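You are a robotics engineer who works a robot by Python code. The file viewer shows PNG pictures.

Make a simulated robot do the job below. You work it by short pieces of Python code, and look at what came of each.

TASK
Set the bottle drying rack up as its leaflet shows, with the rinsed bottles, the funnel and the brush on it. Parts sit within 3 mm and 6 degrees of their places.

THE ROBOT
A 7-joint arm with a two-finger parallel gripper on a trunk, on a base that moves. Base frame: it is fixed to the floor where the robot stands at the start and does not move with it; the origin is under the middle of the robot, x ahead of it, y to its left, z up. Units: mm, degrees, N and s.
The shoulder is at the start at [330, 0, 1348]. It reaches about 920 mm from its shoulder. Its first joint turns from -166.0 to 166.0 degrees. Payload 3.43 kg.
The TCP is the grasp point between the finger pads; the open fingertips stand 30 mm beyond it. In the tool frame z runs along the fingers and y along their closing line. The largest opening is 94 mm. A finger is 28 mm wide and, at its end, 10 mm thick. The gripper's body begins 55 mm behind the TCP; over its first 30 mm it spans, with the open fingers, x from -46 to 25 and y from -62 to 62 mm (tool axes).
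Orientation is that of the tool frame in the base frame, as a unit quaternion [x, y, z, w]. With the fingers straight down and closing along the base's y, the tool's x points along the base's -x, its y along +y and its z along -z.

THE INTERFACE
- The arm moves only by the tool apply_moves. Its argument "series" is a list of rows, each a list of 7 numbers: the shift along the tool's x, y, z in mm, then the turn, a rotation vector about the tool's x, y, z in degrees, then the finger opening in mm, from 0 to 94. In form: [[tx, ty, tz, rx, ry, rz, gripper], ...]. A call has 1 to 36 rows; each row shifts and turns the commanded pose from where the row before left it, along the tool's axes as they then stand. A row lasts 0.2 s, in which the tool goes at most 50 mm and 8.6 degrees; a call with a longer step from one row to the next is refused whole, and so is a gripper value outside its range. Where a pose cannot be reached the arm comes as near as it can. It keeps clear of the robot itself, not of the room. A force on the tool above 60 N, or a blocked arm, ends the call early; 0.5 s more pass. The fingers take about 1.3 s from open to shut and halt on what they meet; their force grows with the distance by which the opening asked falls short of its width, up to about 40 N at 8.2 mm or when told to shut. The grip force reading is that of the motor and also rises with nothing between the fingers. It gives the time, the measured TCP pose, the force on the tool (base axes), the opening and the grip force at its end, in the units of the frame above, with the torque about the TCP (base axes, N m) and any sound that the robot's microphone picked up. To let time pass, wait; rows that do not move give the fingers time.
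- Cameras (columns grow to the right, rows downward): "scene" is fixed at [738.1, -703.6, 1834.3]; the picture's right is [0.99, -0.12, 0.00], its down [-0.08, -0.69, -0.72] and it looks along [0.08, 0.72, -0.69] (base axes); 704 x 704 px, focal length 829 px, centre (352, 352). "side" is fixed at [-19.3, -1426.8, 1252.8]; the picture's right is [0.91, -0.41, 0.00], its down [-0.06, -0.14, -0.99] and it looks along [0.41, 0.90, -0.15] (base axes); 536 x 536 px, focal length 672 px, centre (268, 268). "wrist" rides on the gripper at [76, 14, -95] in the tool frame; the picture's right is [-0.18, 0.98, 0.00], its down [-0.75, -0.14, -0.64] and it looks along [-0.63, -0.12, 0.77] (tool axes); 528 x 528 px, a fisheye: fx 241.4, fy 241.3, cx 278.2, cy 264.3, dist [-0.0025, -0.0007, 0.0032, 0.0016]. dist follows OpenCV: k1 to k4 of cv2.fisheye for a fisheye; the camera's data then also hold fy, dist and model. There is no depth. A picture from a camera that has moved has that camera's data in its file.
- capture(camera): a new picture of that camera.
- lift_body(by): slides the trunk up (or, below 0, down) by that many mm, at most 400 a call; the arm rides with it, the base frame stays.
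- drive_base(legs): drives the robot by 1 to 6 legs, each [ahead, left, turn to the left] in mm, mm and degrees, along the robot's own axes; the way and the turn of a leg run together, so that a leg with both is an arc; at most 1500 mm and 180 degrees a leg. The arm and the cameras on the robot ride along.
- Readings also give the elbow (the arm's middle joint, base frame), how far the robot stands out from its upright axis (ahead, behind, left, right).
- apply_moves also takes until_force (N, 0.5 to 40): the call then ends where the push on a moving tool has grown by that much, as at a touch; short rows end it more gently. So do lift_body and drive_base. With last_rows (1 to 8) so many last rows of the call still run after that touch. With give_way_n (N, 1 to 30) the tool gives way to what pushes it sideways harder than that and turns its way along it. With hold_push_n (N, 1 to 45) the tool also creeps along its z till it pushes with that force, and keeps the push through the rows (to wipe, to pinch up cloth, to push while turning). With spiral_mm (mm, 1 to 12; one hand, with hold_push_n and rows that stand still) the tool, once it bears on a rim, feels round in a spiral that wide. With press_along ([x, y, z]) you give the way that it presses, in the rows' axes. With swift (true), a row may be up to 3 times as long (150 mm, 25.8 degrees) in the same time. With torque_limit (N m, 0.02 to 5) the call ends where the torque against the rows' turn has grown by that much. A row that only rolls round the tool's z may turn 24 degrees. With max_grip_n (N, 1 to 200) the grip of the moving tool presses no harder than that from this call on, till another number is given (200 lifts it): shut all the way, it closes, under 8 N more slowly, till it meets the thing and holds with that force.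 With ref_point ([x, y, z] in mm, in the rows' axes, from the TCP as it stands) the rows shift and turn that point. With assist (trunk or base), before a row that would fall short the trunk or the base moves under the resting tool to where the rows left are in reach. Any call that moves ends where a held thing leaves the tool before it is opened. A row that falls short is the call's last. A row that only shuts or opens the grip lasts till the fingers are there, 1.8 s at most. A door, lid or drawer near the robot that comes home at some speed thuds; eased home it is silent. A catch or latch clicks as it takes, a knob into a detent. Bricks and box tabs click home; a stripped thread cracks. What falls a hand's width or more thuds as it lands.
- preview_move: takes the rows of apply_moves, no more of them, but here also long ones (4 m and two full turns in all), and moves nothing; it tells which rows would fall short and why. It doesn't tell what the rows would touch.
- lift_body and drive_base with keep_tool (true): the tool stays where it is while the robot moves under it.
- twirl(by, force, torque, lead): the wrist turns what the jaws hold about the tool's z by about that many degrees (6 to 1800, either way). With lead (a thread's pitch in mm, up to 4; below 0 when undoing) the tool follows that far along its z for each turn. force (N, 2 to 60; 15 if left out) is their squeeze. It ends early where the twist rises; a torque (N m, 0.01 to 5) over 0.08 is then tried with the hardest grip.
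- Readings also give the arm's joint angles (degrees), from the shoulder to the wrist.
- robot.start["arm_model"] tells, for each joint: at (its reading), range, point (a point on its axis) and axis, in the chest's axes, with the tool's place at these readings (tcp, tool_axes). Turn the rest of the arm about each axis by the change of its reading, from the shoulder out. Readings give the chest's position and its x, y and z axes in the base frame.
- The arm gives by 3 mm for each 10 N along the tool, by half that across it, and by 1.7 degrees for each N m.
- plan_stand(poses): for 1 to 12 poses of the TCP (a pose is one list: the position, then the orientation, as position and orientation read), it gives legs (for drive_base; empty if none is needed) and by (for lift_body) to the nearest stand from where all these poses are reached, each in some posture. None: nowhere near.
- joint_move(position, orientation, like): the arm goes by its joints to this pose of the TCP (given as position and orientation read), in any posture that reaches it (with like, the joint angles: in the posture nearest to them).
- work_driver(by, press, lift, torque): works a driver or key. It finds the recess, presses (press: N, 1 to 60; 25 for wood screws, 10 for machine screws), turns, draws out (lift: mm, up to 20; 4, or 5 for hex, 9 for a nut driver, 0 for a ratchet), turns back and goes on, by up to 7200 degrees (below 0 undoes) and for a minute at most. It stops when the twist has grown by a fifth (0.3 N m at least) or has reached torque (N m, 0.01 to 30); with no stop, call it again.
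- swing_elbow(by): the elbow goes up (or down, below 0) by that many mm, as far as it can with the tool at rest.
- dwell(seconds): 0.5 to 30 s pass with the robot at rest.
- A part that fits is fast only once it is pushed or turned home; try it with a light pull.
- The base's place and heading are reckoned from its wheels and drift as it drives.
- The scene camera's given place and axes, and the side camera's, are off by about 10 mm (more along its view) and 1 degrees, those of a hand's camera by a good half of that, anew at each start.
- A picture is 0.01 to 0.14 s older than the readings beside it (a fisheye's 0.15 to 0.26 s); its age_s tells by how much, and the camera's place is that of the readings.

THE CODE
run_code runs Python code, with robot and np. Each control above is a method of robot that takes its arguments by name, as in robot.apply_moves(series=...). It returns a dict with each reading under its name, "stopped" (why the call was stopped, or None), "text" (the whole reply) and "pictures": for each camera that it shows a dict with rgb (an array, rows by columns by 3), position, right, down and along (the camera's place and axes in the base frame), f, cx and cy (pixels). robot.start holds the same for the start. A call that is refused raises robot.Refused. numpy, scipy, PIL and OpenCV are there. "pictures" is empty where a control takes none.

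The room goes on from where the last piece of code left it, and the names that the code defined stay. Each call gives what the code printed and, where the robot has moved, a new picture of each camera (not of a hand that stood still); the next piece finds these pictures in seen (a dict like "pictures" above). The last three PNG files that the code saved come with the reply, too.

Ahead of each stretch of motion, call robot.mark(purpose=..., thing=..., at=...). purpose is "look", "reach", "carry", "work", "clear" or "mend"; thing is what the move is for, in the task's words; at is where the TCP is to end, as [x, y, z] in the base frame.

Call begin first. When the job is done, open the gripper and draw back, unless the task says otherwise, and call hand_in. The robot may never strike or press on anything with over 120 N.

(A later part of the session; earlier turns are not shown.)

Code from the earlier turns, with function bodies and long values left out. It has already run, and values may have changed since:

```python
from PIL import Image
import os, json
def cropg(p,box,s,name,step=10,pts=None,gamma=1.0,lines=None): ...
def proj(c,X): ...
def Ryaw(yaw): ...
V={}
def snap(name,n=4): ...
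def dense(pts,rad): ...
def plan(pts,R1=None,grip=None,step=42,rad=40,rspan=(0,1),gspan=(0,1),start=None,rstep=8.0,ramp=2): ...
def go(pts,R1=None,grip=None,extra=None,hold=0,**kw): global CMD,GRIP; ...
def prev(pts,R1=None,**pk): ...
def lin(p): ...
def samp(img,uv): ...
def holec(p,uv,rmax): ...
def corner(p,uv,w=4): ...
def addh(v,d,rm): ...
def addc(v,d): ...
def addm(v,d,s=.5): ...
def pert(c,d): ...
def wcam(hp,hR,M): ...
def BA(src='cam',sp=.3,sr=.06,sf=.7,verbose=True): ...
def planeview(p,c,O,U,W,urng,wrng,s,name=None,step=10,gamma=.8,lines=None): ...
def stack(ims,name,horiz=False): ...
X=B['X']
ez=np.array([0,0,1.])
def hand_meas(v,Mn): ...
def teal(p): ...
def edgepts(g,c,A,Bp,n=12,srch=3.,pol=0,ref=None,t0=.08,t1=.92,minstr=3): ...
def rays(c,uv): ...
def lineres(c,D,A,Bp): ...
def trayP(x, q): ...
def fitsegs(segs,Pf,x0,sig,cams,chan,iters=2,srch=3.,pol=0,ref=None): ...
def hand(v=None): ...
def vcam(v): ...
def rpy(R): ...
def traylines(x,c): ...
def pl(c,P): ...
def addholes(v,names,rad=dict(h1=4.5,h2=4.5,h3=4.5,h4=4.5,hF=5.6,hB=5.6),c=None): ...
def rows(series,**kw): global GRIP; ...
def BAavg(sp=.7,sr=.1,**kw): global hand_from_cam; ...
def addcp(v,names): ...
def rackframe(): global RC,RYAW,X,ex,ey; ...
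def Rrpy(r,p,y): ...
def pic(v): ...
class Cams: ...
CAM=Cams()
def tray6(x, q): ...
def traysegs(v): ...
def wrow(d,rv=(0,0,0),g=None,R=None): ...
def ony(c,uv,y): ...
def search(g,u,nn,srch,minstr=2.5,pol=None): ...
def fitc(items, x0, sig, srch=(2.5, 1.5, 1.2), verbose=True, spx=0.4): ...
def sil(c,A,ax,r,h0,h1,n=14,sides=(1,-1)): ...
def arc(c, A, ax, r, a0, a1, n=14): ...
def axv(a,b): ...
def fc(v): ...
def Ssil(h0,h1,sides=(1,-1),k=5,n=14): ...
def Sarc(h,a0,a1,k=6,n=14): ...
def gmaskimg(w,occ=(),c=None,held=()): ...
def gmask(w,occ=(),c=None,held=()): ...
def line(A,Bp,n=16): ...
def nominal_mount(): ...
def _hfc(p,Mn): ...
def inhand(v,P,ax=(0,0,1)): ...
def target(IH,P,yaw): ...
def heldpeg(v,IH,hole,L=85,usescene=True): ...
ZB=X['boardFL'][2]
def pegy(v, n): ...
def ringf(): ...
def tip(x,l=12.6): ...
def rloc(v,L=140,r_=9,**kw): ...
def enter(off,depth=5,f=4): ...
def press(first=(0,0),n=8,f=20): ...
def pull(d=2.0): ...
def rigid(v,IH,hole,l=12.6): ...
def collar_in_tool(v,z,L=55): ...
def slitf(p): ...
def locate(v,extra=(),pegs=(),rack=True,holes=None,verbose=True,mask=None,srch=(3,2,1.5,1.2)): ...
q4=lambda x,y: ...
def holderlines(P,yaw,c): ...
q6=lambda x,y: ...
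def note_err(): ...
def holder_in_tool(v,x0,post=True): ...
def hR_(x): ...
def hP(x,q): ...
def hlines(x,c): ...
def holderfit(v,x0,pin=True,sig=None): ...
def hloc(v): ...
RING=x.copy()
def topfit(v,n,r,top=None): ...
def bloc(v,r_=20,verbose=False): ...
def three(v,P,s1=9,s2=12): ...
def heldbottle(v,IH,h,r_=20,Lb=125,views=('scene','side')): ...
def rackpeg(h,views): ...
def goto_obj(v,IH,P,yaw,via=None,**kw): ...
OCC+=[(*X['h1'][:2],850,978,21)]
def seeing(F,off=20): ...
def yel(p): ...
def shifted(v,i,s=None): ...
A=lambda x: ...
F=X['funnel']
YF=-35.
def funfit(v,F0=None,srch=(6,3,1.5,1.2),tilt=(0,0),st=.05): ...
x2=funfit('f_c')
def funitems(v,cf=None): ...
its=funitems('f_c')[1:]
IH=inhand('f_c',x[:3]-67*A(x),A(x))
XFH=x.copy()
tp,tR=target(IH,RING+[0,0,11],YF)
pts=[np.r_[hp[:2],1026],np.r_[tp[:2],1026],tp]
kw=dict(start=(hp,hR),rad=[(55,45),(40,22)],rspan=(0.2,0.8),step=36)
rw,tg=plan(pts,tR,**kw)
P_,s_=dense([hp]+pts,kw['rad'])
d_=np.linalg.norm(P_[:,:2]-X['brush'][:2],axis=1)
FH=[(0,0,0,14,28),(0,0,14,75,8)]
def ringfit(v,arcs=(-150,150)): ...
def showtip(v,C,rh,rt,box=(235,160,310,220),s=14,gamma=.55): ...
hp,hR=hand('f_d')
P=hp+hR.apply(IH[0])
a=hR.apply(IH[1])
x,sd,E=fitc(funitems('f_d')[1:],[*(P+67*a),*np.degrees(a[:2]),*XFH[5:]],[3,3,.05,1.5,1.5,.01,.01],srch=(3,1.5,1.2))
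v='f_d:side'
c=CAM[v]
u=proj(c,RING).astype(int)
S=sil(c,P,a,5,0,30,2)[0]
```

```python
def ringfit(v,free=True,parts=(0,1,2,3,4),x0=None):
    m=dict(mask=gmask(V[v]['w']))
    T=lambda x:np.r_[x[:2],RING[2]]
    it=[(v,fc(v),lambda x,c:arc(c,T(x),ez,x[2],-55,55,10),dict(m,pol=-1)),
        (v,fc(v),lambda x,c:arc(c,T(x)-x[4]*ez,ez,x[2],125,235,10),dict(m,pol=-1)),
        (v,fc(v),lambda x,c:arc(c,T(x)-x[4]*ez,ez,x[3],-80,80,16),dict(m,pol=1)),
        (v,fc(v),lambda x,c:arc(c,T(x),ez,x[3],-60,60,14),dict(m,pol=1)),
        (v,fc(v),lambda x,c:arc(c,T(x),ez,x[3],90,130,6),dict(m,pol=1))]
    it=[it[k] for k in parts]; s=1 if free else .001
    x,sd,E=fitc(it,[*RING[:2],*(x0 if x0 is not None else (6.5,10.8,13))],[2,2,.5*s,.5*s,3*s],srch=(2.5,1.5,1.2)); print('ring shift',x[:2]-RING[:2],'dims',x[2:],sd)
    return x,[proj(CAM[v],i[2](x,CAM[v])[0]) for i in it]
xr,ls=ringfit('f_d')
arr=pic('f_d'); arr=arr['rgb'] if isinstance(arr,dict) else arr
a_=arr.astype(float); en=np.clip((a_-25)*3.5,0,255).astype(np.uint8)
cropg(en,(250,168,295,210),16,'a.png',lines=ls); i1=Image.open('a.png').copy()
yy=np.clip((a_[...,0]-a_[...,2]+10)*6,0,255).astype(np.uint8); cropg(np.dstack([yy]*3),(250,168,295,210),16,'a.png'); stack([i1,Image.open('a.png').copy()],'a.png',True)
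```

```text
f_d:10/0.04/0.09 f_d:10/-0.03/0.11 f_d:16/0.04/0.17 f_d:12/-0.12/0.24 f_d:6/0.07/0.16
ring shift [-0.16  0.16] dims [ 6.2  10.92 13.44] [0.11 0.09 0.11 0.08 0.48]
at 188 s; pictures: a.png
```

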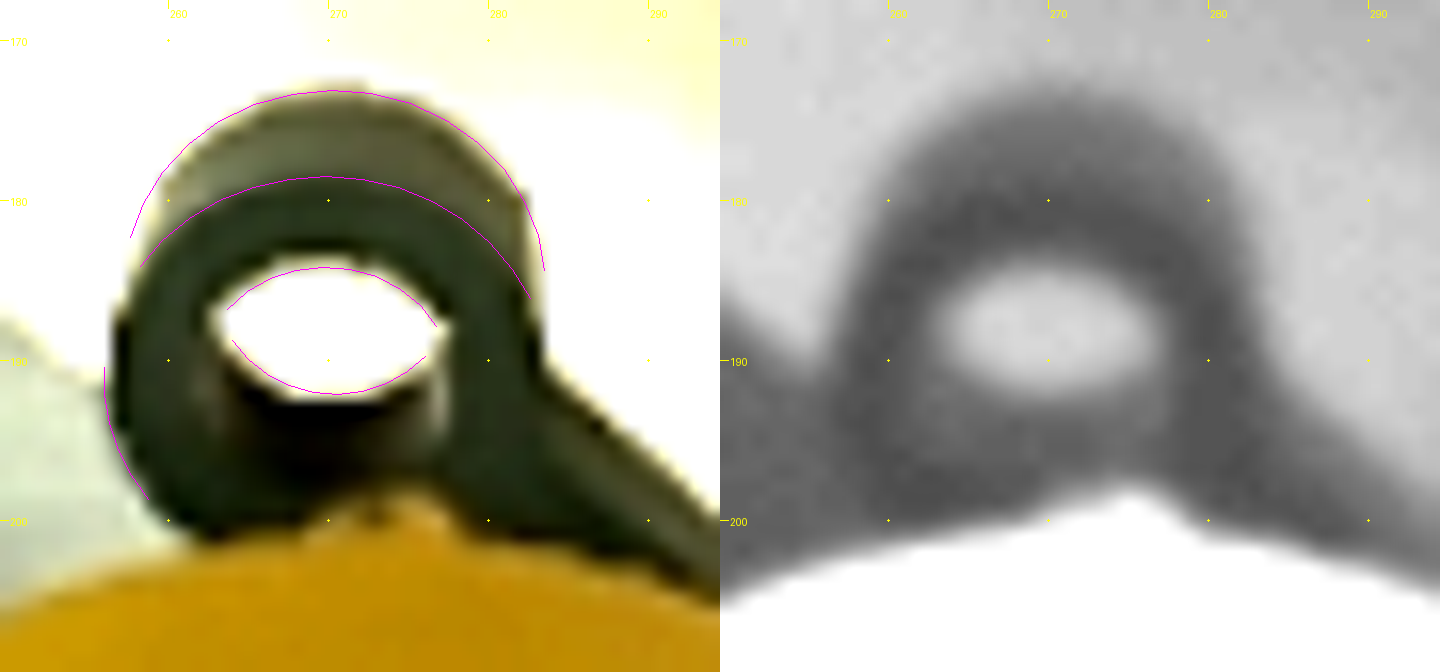

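```python
RDIM=xr[2:].copy()
def funoff(v):
    snap(v,n=8); locate(v,mask=gmask(V[v]['w'],OCC,vcam(v),held=FH)); o=rigid(v,IH,RING,l=0)
    x,_=ringfit(v,free=False,parts=(2,3,4),x0=RDIM); o2=o-np.r_[x[:2]-RING[:2],0]; print('  vs seen ring',o2); return o2
o=rigid('f_d',IH,np.r_[xr[:2],RING[2]],l=0)
bias=Ryaw(YF).apply([0.35,0,0])
d=-(o-bias)*0.65
r=rows([wrow([d[0]*.5,d[1]*.5,-2.5]),wrow([d[0]*.35,d[1]*.35,-3]),wrow([d[0]*.15,d[1]*.15,-2.5])],until_force=2.5)
o=funoff('f_e'); showtip('f_e',RING,6.2,5)
```

```text
rigid tip-hole [ 4.53  0.47 11.96] tilt [0.06 0.11]
t 188.6 p [887.8  61.2 987.8] rpy [ -0.11  -0.03 -34.91] F [0.9, -0.8, 0.6] T [0.0, -0.01, -0.02] w 51.6 gf 15.3 stop None
   q [-83.1, 66.8, 105.7, 129.4, -62.6, -93.3, -13.9] elbow [694.5, 330.8, 1189.3] chest [617.1, 0.1, 1345.5]
    {"joints allow a turn about the tool's z of": [90.0, -170.0]}
f_e cam in tool [ 77.78  14.03 -93.97]
   f_e:8/0.37/0.05 f_e:3/-0.16/0.03 f_e:20/-0.04/0.13 f_e:87/0.01/0.12
f_e hand [888.29  61.4  988.93] [ -0.11  -0.04 -34.92] corr [ 1.21  0.42  1.52 -0.05 -0.02 -0.05] sd [0.27 0.22 0.25]
  rigid tip-hole [-0.19  0.41  3.64] tilt [0.01 0.16]
   f_e:16/0.05/0.14 f_e:12/-0.08/0.26 f_e:3/0.05/0.08
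ring shift [-0.16  0.16] dims [ 6.2  10.92 13.44] [0.09 0.09 0.   0.   0.  ]
  vs seen ring [-0.02  0.25  3.64]
at 189 s; pictures: scene, wrist, side, a.png
```

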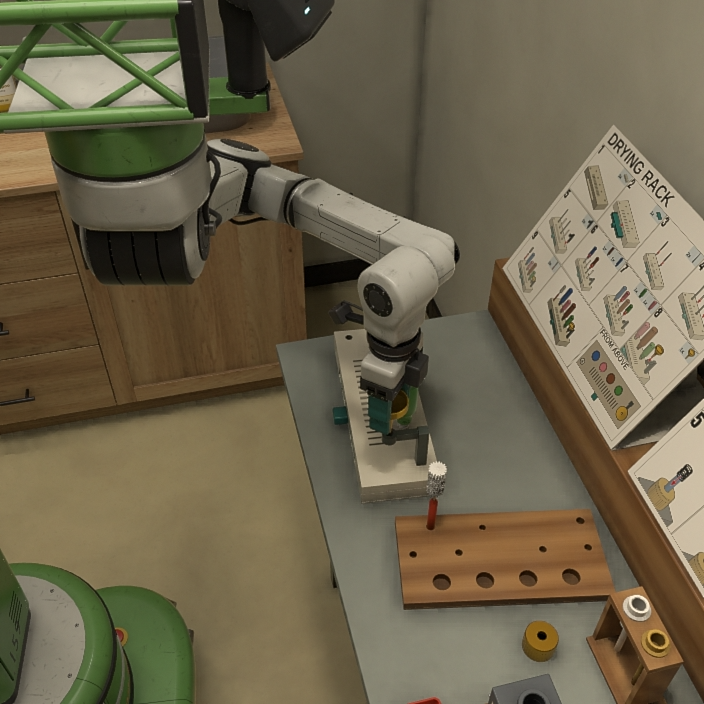

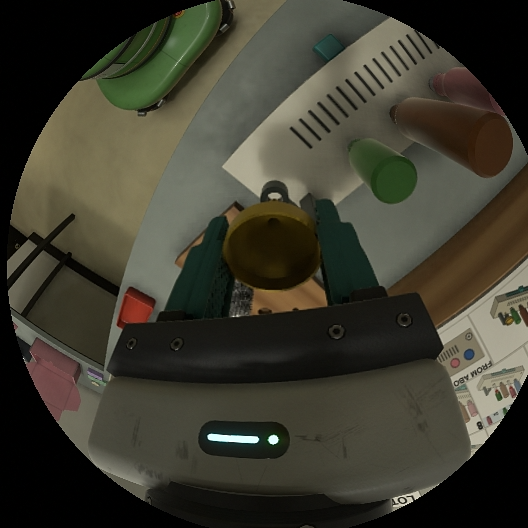

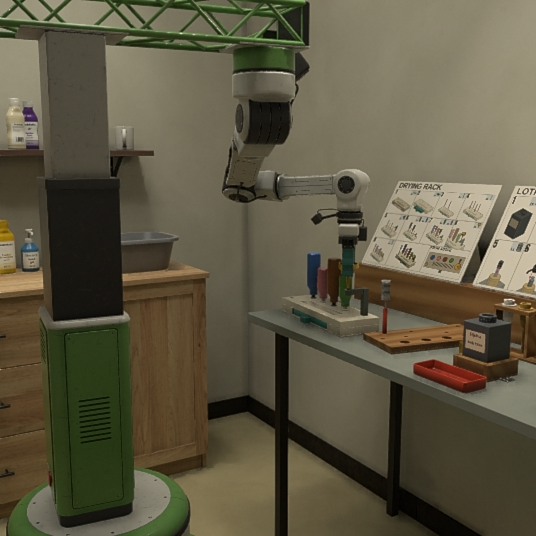

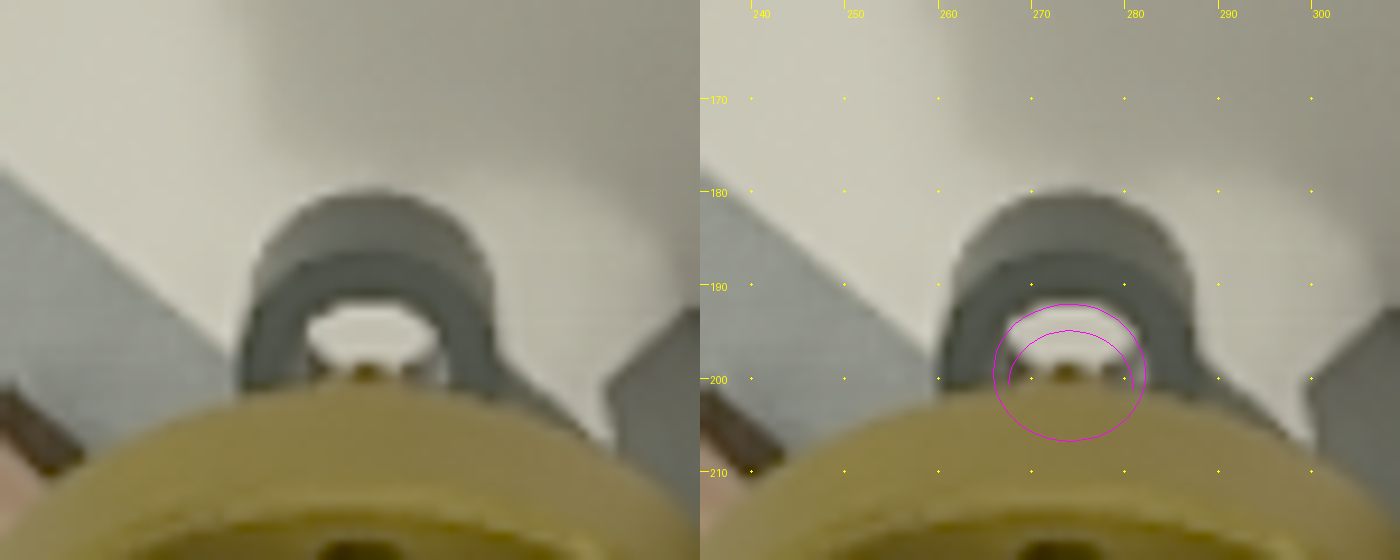

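```python
v='f_e:scene'
for nm,P0,r0 in (('funnel',np.r_[F[:2],ZB],5.5),('w1',np.r_[X['w1'][:2],ZB],5),('w2',np.r_[X['w2'][:2],ZB],5)):
    x,sd,E=fitc([(v,fc(v),lambda x,c:arc(c,np.r_[x[:2],ZB],ez,x[2],0,345,24),dict(pol=1))],[*P0[:2],r0],[3,3,1],verbose=False); print(nm,x[:2]-P0[:2],x[2])
hp,hR=hand('f_e'); P=hp+hR.apply(IH[0]); a=hR.apply(IH[1])
v='f_e:side'; c=CAM[v]; u=proj(c,RING).astype(int)
S=sil(c,P,a,5,0,30,2)[0]
cropg(pic(v),(u[0]-15,u[1]-20,u[0]+15,u[1]+10),24,'b.png',gamma=.7,lines=[proj(c,S[:2]),proj(c,S[2:]),proj(c,arc(c,P,a,5,-90,90,20)[0]),proj(c,arc(c,RING,ez,11,0,360,30)[0])]); i1=Image.open('b.png').copy()
cropg(pic(v),(u[0]-15,u[1]-20,u[0]+15,u[1]+10),24,'b.png',gamma=.7); stack([i1,Image.open('b.png').copy()],'b.png',True)
```

```text
funnel [0.05 0.01] 4.360005063410129
w1 [-0.13 -0.26] 4.919543484006732
w2 [ 0.2  -0.34] 4.903833053429917
at 189 s; pictures: b.png
```

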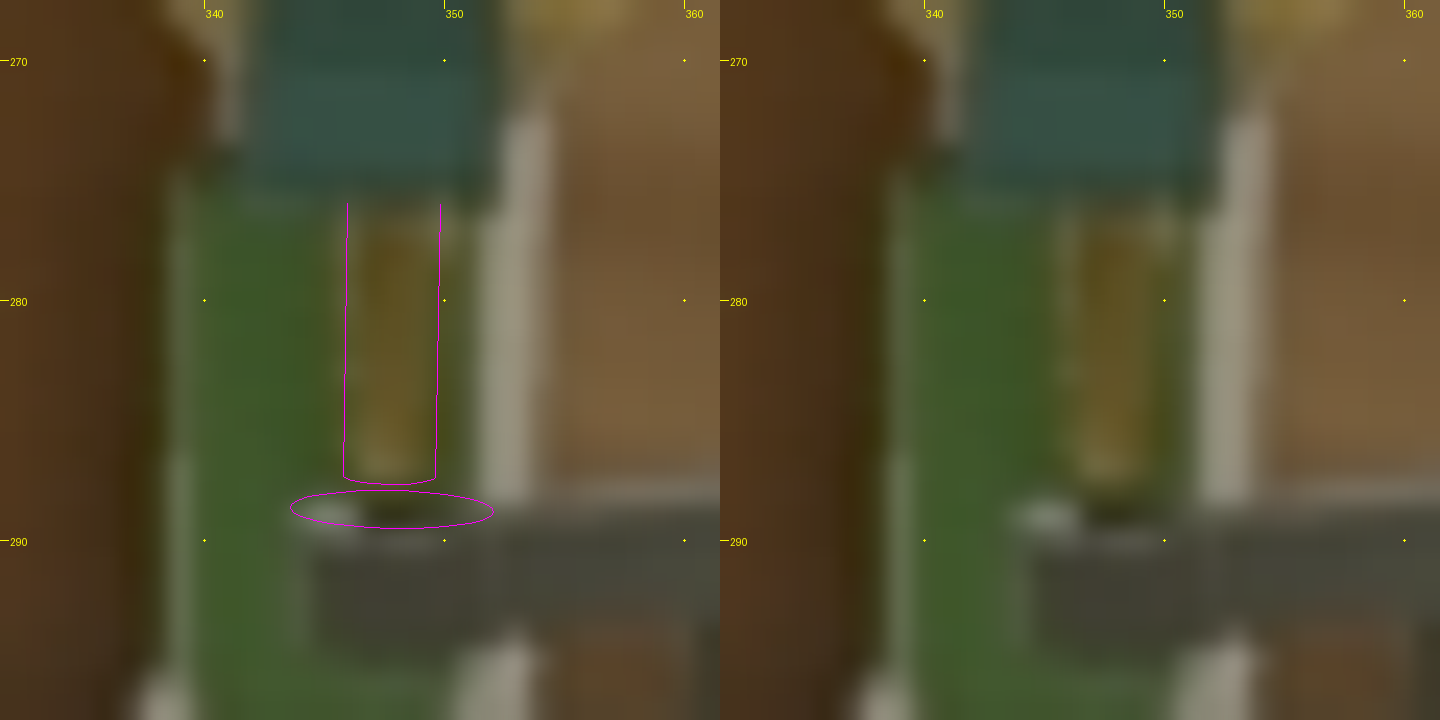

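```python
r=rows([wrow([0,0,-3])]*2+[wrow([0,0,-4.8])]*5+[wrow([0,0,-1.6])]*8,until_force=2.5)
snap('f_f',n=8); locate('f_f',mask=gmask(V['f_f']['w'],OCC,vcam('f_f'),held=FH)); o=rigid('f_f',IH,RING,l=0)
hp,hR=hand('f_f'); P=hp+hR.apply(IH[0]); a=hR.apply(IH[1])
x,sd,E=fitc(funitems('f_f')[1:],[*(P+67*a),*np.degrees(a[:2]),*XFH[5:]],[.3,.3,3,1.5,1.5,.01,.01],srch=(3,1.5,1.2)); print(x[:3]-(P+67*a),x[3:5],np.degrees(a[:2]),'tip diff',x[:3]-67*A(x)-P)
three('f_f',RING+[0,0,0])
```

```text
t 191.6 p [887.1  60.6 951.9] rpy [ -0.11  -0.03 -34.91] F [-0.2, 0.1, 1.4] T [0.0, -0.01, 0.01] w 51.6 gf 14.5 stop stopped in row 13: the force on the tool changed by as much as was asked; the commanded pose now lies on the row's line, as far along as the tool got
   q [-84.0, 64.6, 110.3, 126.4, -58.1, -90.1, -12.2] elbow [686.1, 324.9, 1175.8] chest [617.1, -0.0, 1345.5]
    {"joints allow a turn about the tool's z of": [100.0, -180.0], 'stopped in row 13': "the force on the tool changed by as much as was asked; the commanded pose now lies on the row's line, as far along as the tool got"}
f_f cam in tool [ 75.97  14.93 -94.17]
   f_f:5/0.31/0.02 f_f:3/-0.16/0.07 f_f:18/-0.02/0.14 f_f:76/0.06/0.16
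f_f hand [887.26  60.68 951.26] [ -0.19  -0.01 -34.91] corr [-0.04  0.5  -0.34 -0.09  0.03 -0.  ] sd [0.21 0.17 0.23]
  rigid tip-hole [ -1.3   -0.36 -34.02] tilt [0.08 0.21]
   f_f:6/0.52/0.18 f_f:16/-0.17/0.11 f_f:14/0.02/0.28 f_f:10/-0.09/0.19
[ 0.07 -0.05 -0.17] [0.16 0.43] [0.08 0.21] tip diff [-0.02 -0.31 -0.17]
at 192 s; pictures: scene, wrist, side, b.png
```

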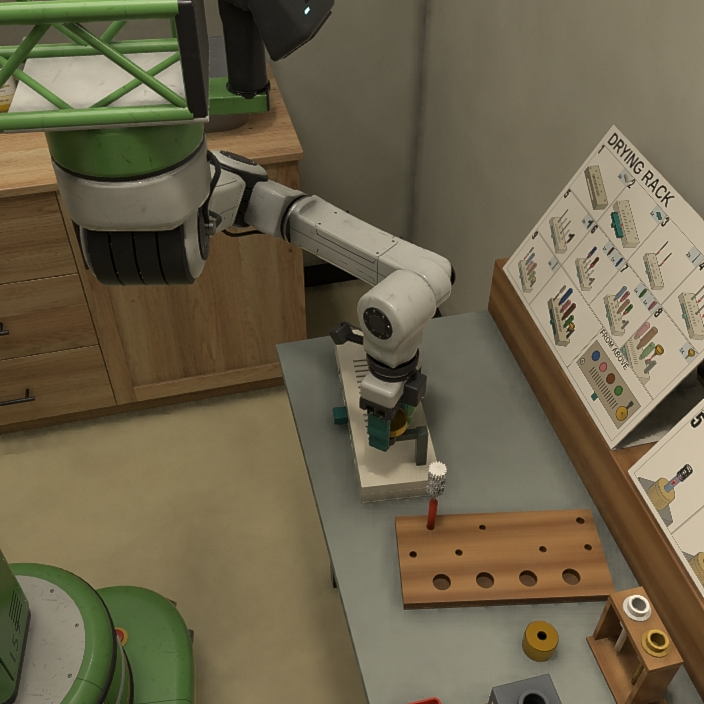

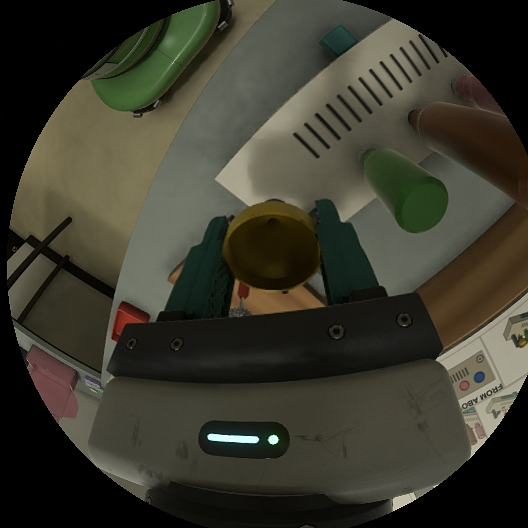

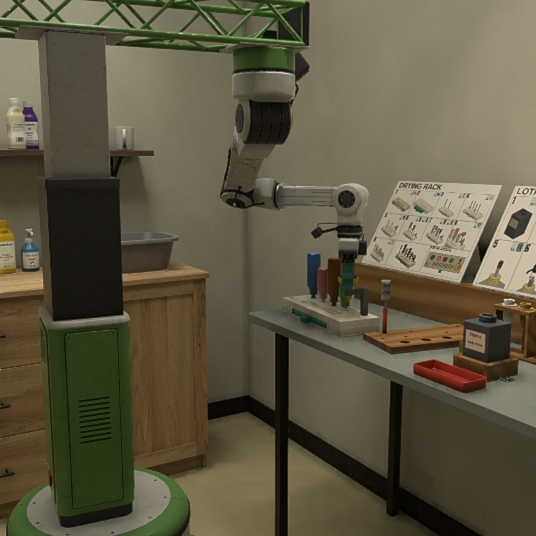

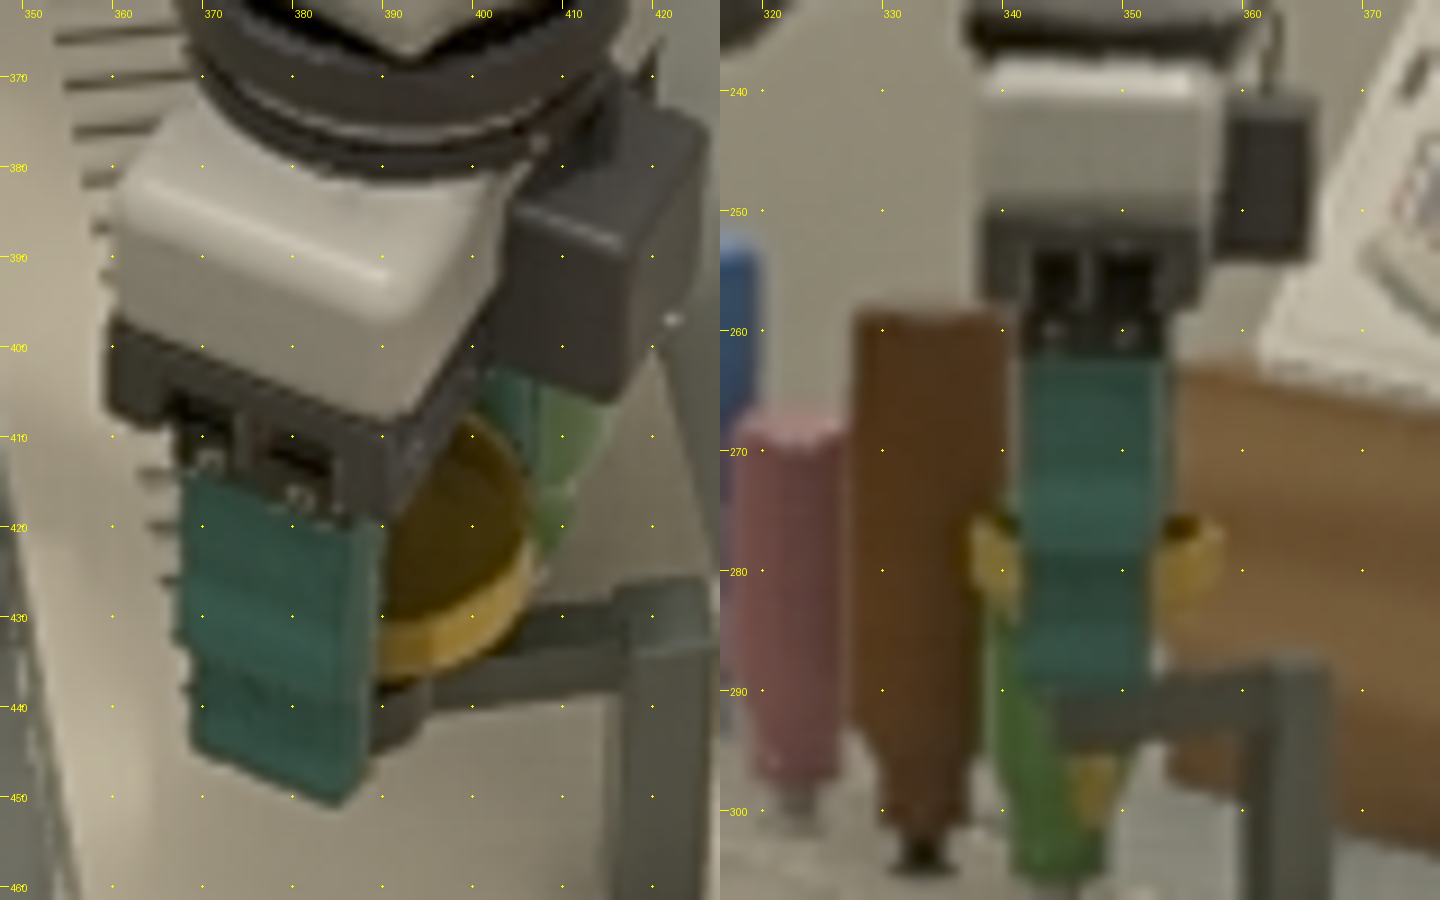

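```python
r=rows([wrow([1.0,0.5,-0.5])])
snap('f_g',n=8); locate('f_g',mask=gmask(V['f_g']['w'],OCC,vcam('f_g'),held=FH)); o=rigid('f_g',IH,np.r_[xr[:2],RING[2]],l=-34)
hp,hR=hand('f_g'); P=hp+hR.apply(IH[0]); a=hR.apply(IH[1])
x,sd,E=fitc(funitems('f_g')[1:],[*(P+67*a),*np.degrees(a[:2]),*XFH[5:]],[.3,.3,3,1.5,1.5,.01,.01],srch=(3,1.5,1.2)); print(x[:3]-(P+67*a),x[3:5],np.degrees(a[:2]),'tip diff',x[:3]-67*A(x)-P)
```

```text
t 192.0 p [887.3  60.1 951.4] rpy [ -0.25   0.04 -34.91] F [-2.2, -0.6, 2.1] T [-0.01, 0.02, 0.0] w 51.6 gf 15.0 stop None
   q [-83.9, 64.6, 110.1, 126.2, -58.2, -90.2, -12.1] elbow [686.3, 324.0, 1177.4] chest [617.0, -0.0, 1345.6]
    {"joints allow a turn about the tool's z of": [100.0, -180.0]}
f_g cam in tool [ 76.64  15.65 -94.92]
   f_g:5/0.24/0.01 f_g:3/-0.08/0.10 f_g:18/-0.01/0.15 f_g:76/0.06/0.16
f_g hand [887.49  60.75 951.34] [ -0.27   0.05 -34.89] corr [-0.05  0.53 -0.14 -0.07  0.02 -0.02] sd [0.21 0.17 0.22]
  rigid tip-hole [-0.92 -0.35  0.06] tilt [0.17 0.24]
   f_g:6/0.56/0.25 f_g:16/-0.16/0.11 f_g:14/0.03/0.27 f_g:10/-0.10/0.20
[ 0.07 -0.04 -0.18] [0.25 0.49] [0.17 0.24] tip diff [-0.02 -0.34 -0.18]
at 192 s; pictures: scene, wrist, side
```

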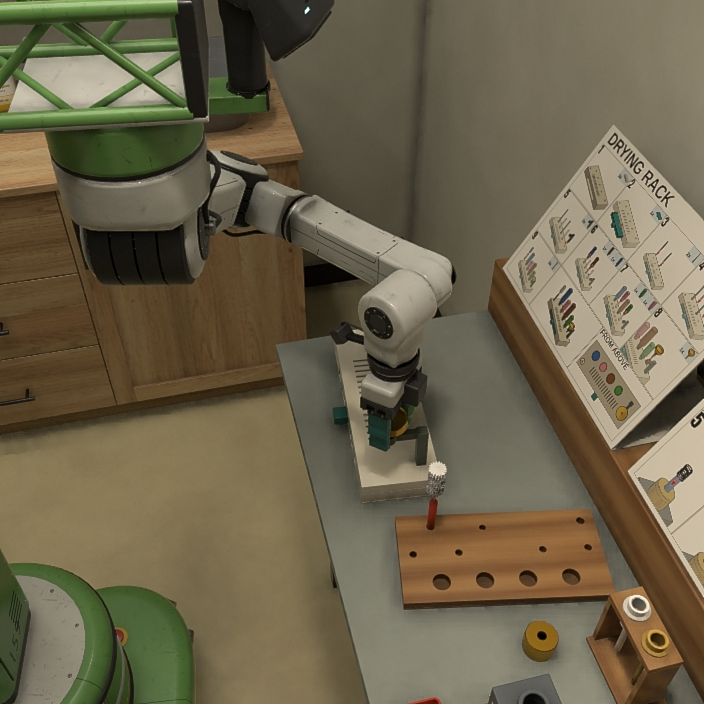

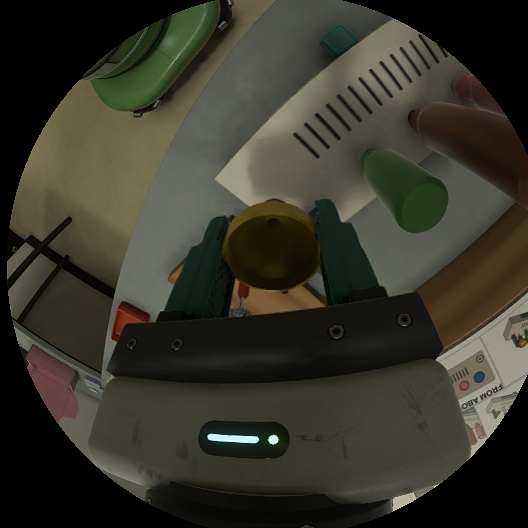

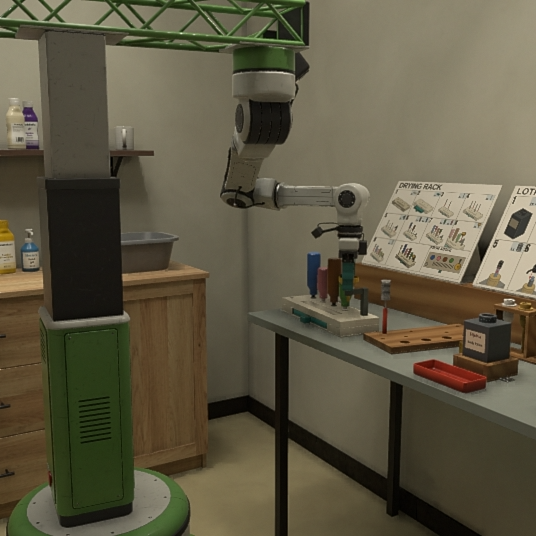

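```python
robot.mark(purpose='clear',thing='funnel',at=[887.5,60.5,1010])
r=rows([wrow([0,0,0],g=67)])
snap('f_h',n=8); locate('f_h',mask=gmask(V['f_h']['w'],OCC,vcam('f_h'),held=FH))
x,sd,E=fitc(funitems('f_h'),[888.5,60,948,0,0,*XFH[5:]],[3,3,.5,3,3,.01,.01],srch=(4,2,1.5,1.2)); print(x,sd,'at ring',x[:3]-33*A(x)-RING)
c=CAM['f_h']; cropg(pic('f_h'),(200,170,350,320),6,'a.png',gamma=.55,lines=[proj(c,it[2](x,c)[0]) for it in funitems('f_h')])
three('f_h',RING)
```

```text
t 192.8 p [888.7  61.1 951.2] rpy [ -0.07   0.22 -34.91] F [0.3, 0.0, 0.0] T [0.0, 0.01, 0.02] w 66.7 gf 0.0 stop None
   q [-83.7, 64.6, 110.0, 126.0, -58.3, -90.2, -12.1] elbow [687.7, 322.2, 1177.8] chest [617.1, -0.0, 1345.5]
    {'mean force': [-1.1, -0.02, 0.97], "joints allow a turn about the tool's z of": [100.0, -180.0]}
f_h cam in tool [ 77.95  15.12 -94.82]
   f_h:5/0.37/0.06 f_h:3/-0.12/0.06 f_h:18/-0.03/0.09 f_h:76/0.08/0.17
f_h hand [889.29  60.7  951.16] [ -0.2    0.14 -34.89] corr [ 1.1  -0.51 -0.14 -0.13 -0.01  0.  ] sd [0.21 0.17 0.23]
   f_h:15/0.17/0.43 f_h:8/0.53/0.28 f_h:23/-0.24/0.26 f_h:16/-0.06/0.32 f_h:10/0.24/0.33
[890.02  59.35 947.33   0.62   0.22  10.92  34.79] [0.1  0.1  0.22 0.2  0.21 0.01 0.01] at ring [ 0.33 -0.79 -0.88]
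at 193 s; pictures: scene, wrist, side, a.png, b.png
```

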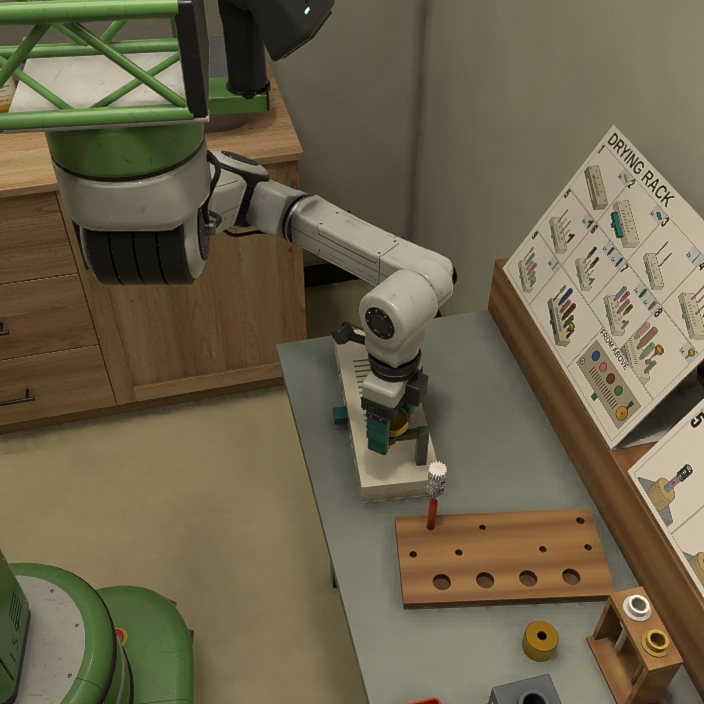

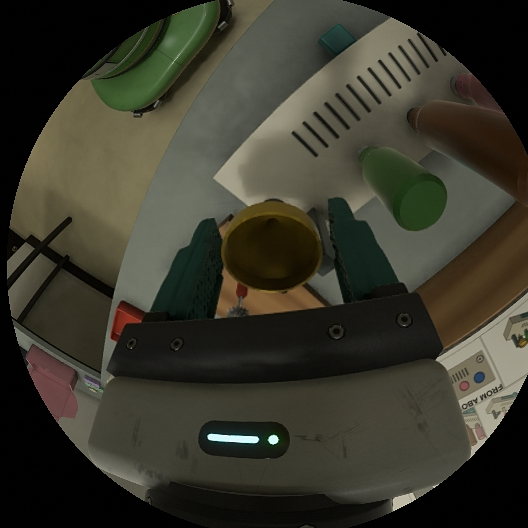

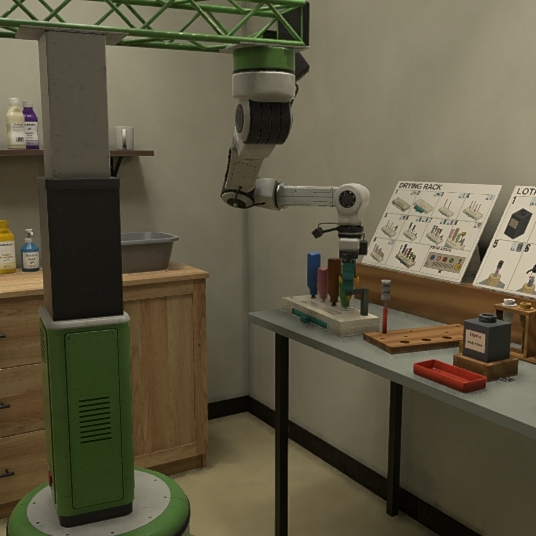

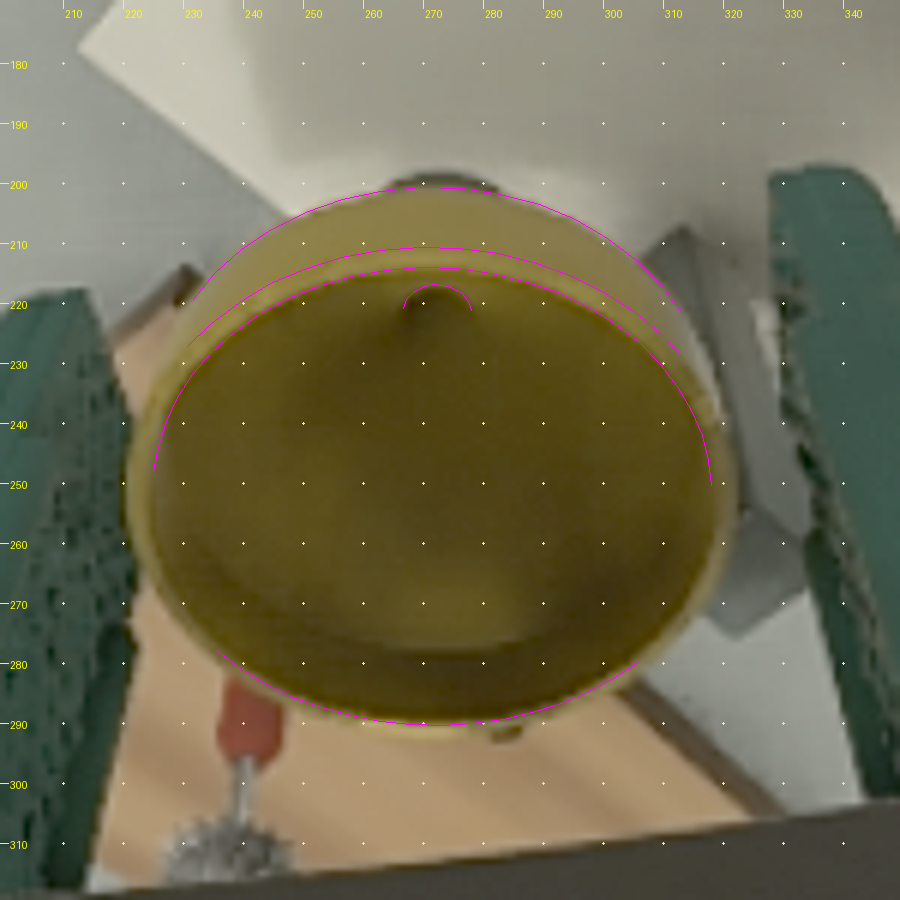

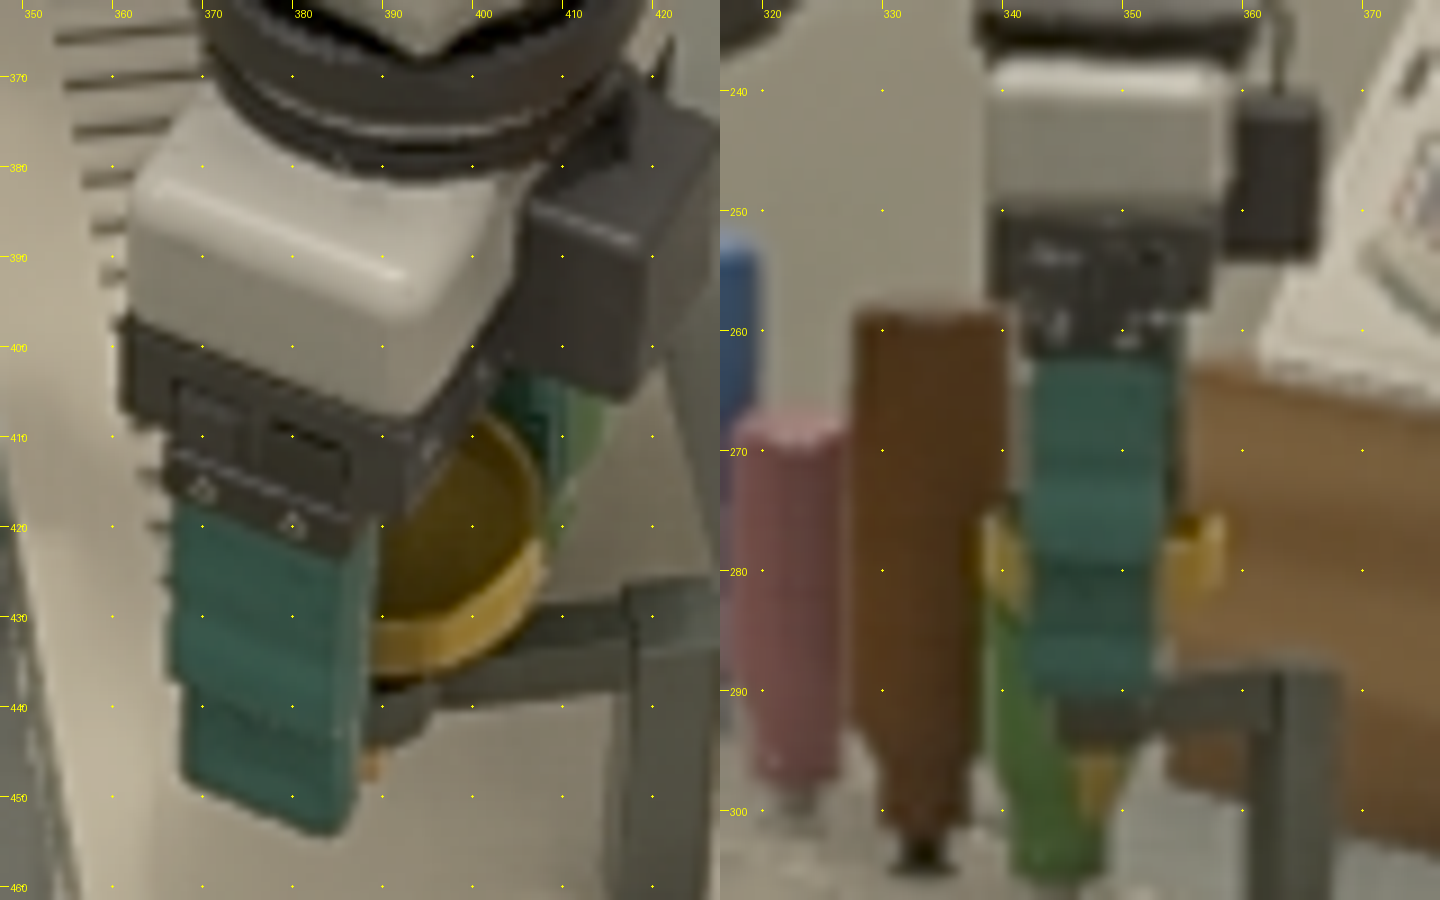

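```python
OCC.append((*RING[:2],930,949,27))
def red(p):
    a=(p['rgb'] if isinstance(p,dict) else p).astype(float); return a[...,1]
vsb=['v1','v3','p2a','p4b','p4c','h_d','h_g','b2b','b2c','b3a','f_a','f_b','f_c']
x0=[938.2,-38.1,ZB,0,0,5.5]; sg=[2,2,.01,2,2,.7]; items=[]
for v in vsb:
    i=len(x0); x0+=[0,0,0]; sg+=[.6]*3; cf=shifted(v,i); m=dict(mask=gmask(V[v]['w']))
    items+=[(v,cf,Ssil(6,35 if v in('f_a',) else 56,n=12),m)]
for v in ('f_h:scene','f_h:side'):
    i=len(x0); x0+=[0,0,0]; sg+=[.6]*3; items+=[(v,shifted(v,i),Ssil(6,56,n=10 if 'scene' in v else 5))]
xb,sd,E=fitc(items,x0,sg,srch=(3,1.5,1.2,1.2)); print(xb[:6],sd[:6]); print(xb[6:].reshape(-1,3).T)
BT=xb[:3]+A(xb)*(951-ZB); print('top',BT)
ims=[]
for v in ['f_a','b4a','h_g','p2a','f_b','f_h:scene']:
    c=CAM[v] if v not in vsb else [it for it in items if it[0]==v][0][1](xb)
    u=proj(c,BT-[0,0,30]).astype(int); hw=int((241 if ':' not in v else 600)*55/np.linalg.norm(BT-[0,0,30]-c['t']))
    ls=[proj(c,arc(c,BT,A(xb),12.5,0,360,40)[0]),proj(c,arc(c,BT-50*A(xb),A(xb),12.5,-90,90,40)[0]),proj(c,np.array([xb[:3],BT]))]
    cropg(pic(v),(u[0]-hw,u[1]-hw,u[0]+hw,u[1]+hw),250/hw,'b.png',gamma=.7,step=0,lines=ls); ims.append(Image.open('b.png').copy())
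stack(ims[:3],'b.png',True); stack(ims[3:],'c.png',True); stack([Image.open('b.png').copy(),Image.open('c.png').copy()],'b.png',False); os.remove('c.png')
```

```text
   v1:24/0.13/0.23 v3:24/0.01/0.10 p2a:24/0.03/0.07 p4b:24/-0.04/0.08 p4c:24/-0.00/0.09 h_d:24/0.09/0.15 h_g:24/0.01/0.14 b2b:24/0.09/0.34 b2c:24/0.07/0.49 b3a:24/-0.06/0.07 f_a:24/-0.21/0.39 f_b:22/-0.07/0.19 f_c:21/-0.03/0.16 f_h:scene:20/0.17/0.15 f_h:side:10/0.18/0.10
[938.38 -37.92 815.45   0.17  -0.13   5.73] [0.2  0.23 0.01 0.1  0.13 0.02]
[[-0.18  0.2   0.03 -0.1  -0.07 -0.04  0.    0.24  0.2  -0.14 -0.05  0.05  0.21 -0.08 -0.3 ]
 [ 0.01  0.01  0.07  0.36  0.66  0.16  0.02 -0.21 -0.    0.03 -0.45 -0.53 -0.33 -0.01  0.2 ]
 [ 0.   -0.    0.    0.    0.    0.    0.   -0.   -0.    0.   -0.   -0.   -0.    0.    0.  ]]
top [938.79 -38.23 951.  ]
at 193 s; pictures: b.png
```

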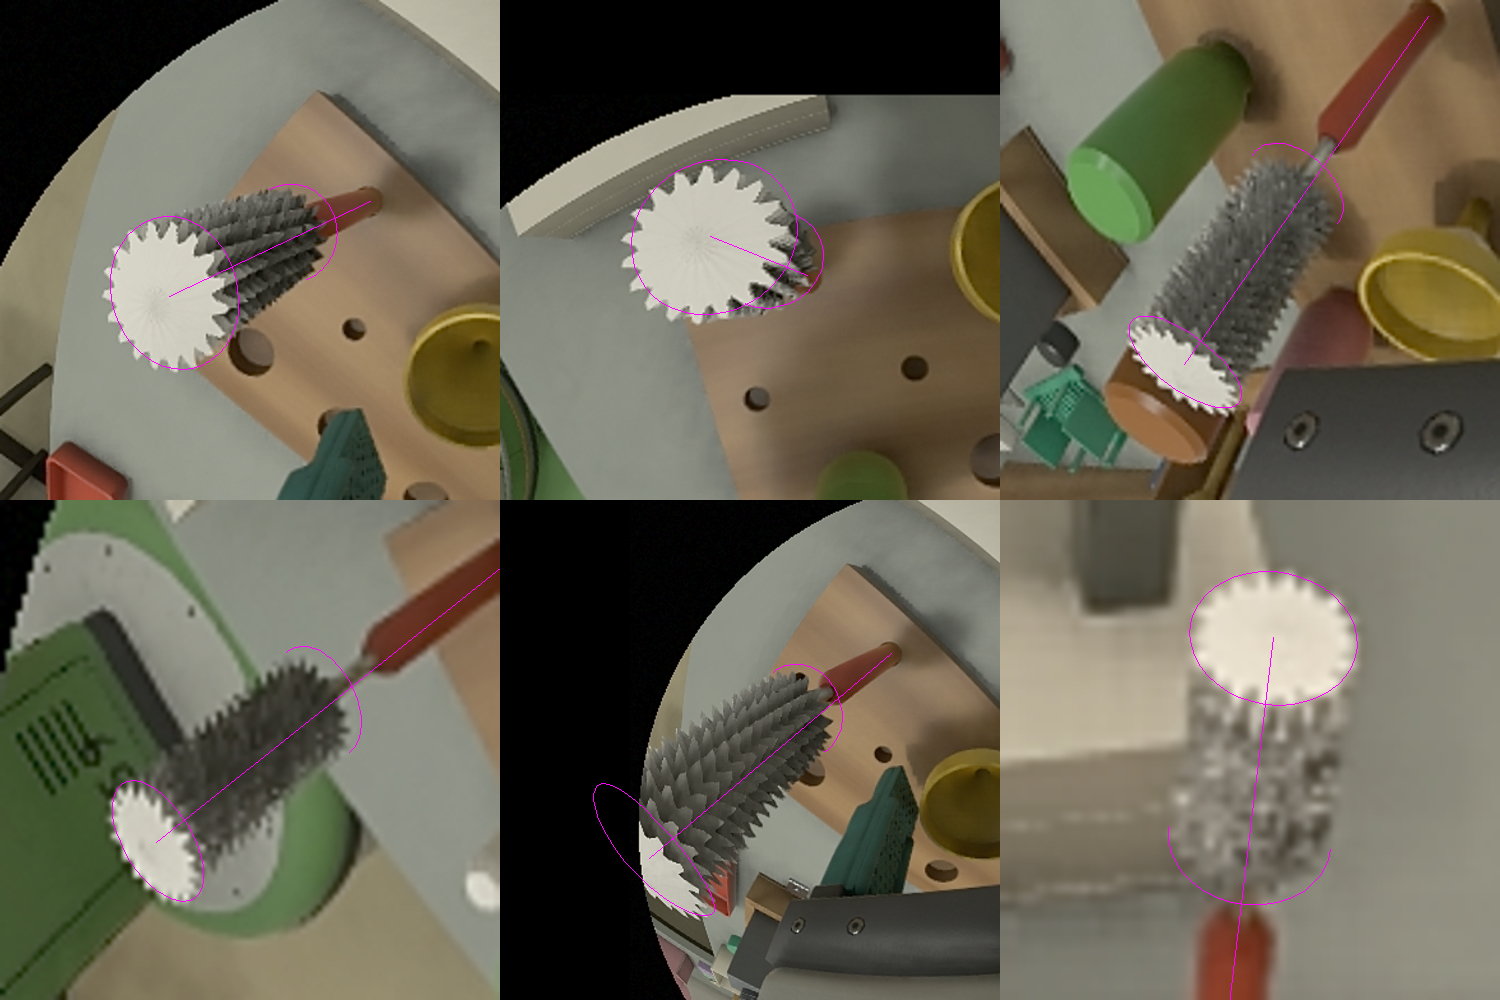

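```python
BQ=np.array([938.5,-38.05,951.])
hp,hR=hand('f_h'); tp=BQ+[0,0,44]
robot.mark(purpose='reach',thing='brush',at=[938.5,-38.0,936.0])
pts=[np.r_[hp[:2],1014],np.r_[BQ[:2],1014],tp]
kw=dict(start=(hp,hR),grip=46,rad=[(26,35),(35,15)],rspan=(0.25,0.85),gspan=(.35,.9),step=28)
rw,tg=plan(pts,Ryaw(YF),**kw)
print(len(rw)); print(robot.preview_move(series=rw)['text'][:400]); print(np.round(rw,1))
r=go(pts,Ryaw(YF),**kw)
snap('r_a',n=6); locate('r_a',mask=gmask(V['r_a']['w'],OCC+[(938.2,-38.1,815,951,16)],vcam('r_a')))
def showbrush(v,P0,a,box=(215,130,335,300),s=5,f='a.png'):
    c=CAM[v]; T=P0+a*150.5; S=sil(c,P0,a,5.73,15,78,2)[0]
    cropg(pic(v),box,s,f,gamma=.6,lines=[proj(c,arc(c,T,a,12.5,0,360,40)[0]),proj(c,S[:2]),proj(c,S[2:]),proj(c,arc(c,P0+15*a,a,5.73,-90,90,20)[0])])
showbrush('r_a',np.r_[BQ[:2],800.5],ez)
```

```text
9
every row is in reach
[[  0.   -0.   -8.2   0.    0.    0.   67. ]
 [  0.   -0.1 -16.5   0.    0.    0.   67. ]
 [ -2.2  -1.3 -24.3  -0.   -0.    0.   67. ]
 [-17.5  -9.6 -12.9  -0.   -0.    0.   64. ]
 [-21.6 -11.8  -1.   -0.   -0.    0.   58.5]
 [-21.7 -11.8  -0.   -0.   -0.    0.   53.1]
 [-21.5 -11.7   2.   -0.   -0.    0.   47.6]
 [-11.6  -6.3   8.8   0.    0.    0.   46. ]
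 [ -0.7  -0.4   8.1   0.    0.    0.   46. ]]
t 195.0 p [938.5 -39.6 995.6] rpy [  0.4   -0.11 -35.28] F [-0.5, 0.2, 0.2] T [-0.01, 0.04, 0.01] w 45.7 gf 0.0 stop None
   q [-59.4, 65.3, 99.6, 122.6, -63.7, -95.8, -28.8] elbow [820.8, 267.3, 1186.4] chest [617.2, -0.1, 1345.5]
    {"joints allow a turn about the tool's z of": [130.0, -150.0]}
   rows 9 miss [ 0.   -1.55  0.6 ] [ 0.26 -0.32 -0.28]
r_a cam in tool [ 77.97  13.84 -95.16]
   r_a:20/0.01/0.09 r_a:8/0.02/0.05 r_a:4/0.05/0.03 r_a:2/-0.04/0.28
r_a hand [937.43 -39.52 996.84] [  0.51  -0.03 -35.23] corr [-0.23  0.32  1.03  0.06  0.02  0.04] sd [0.33 0.26 0.44]
at 195 s; pictures: scene, wrist, side, a.png
```

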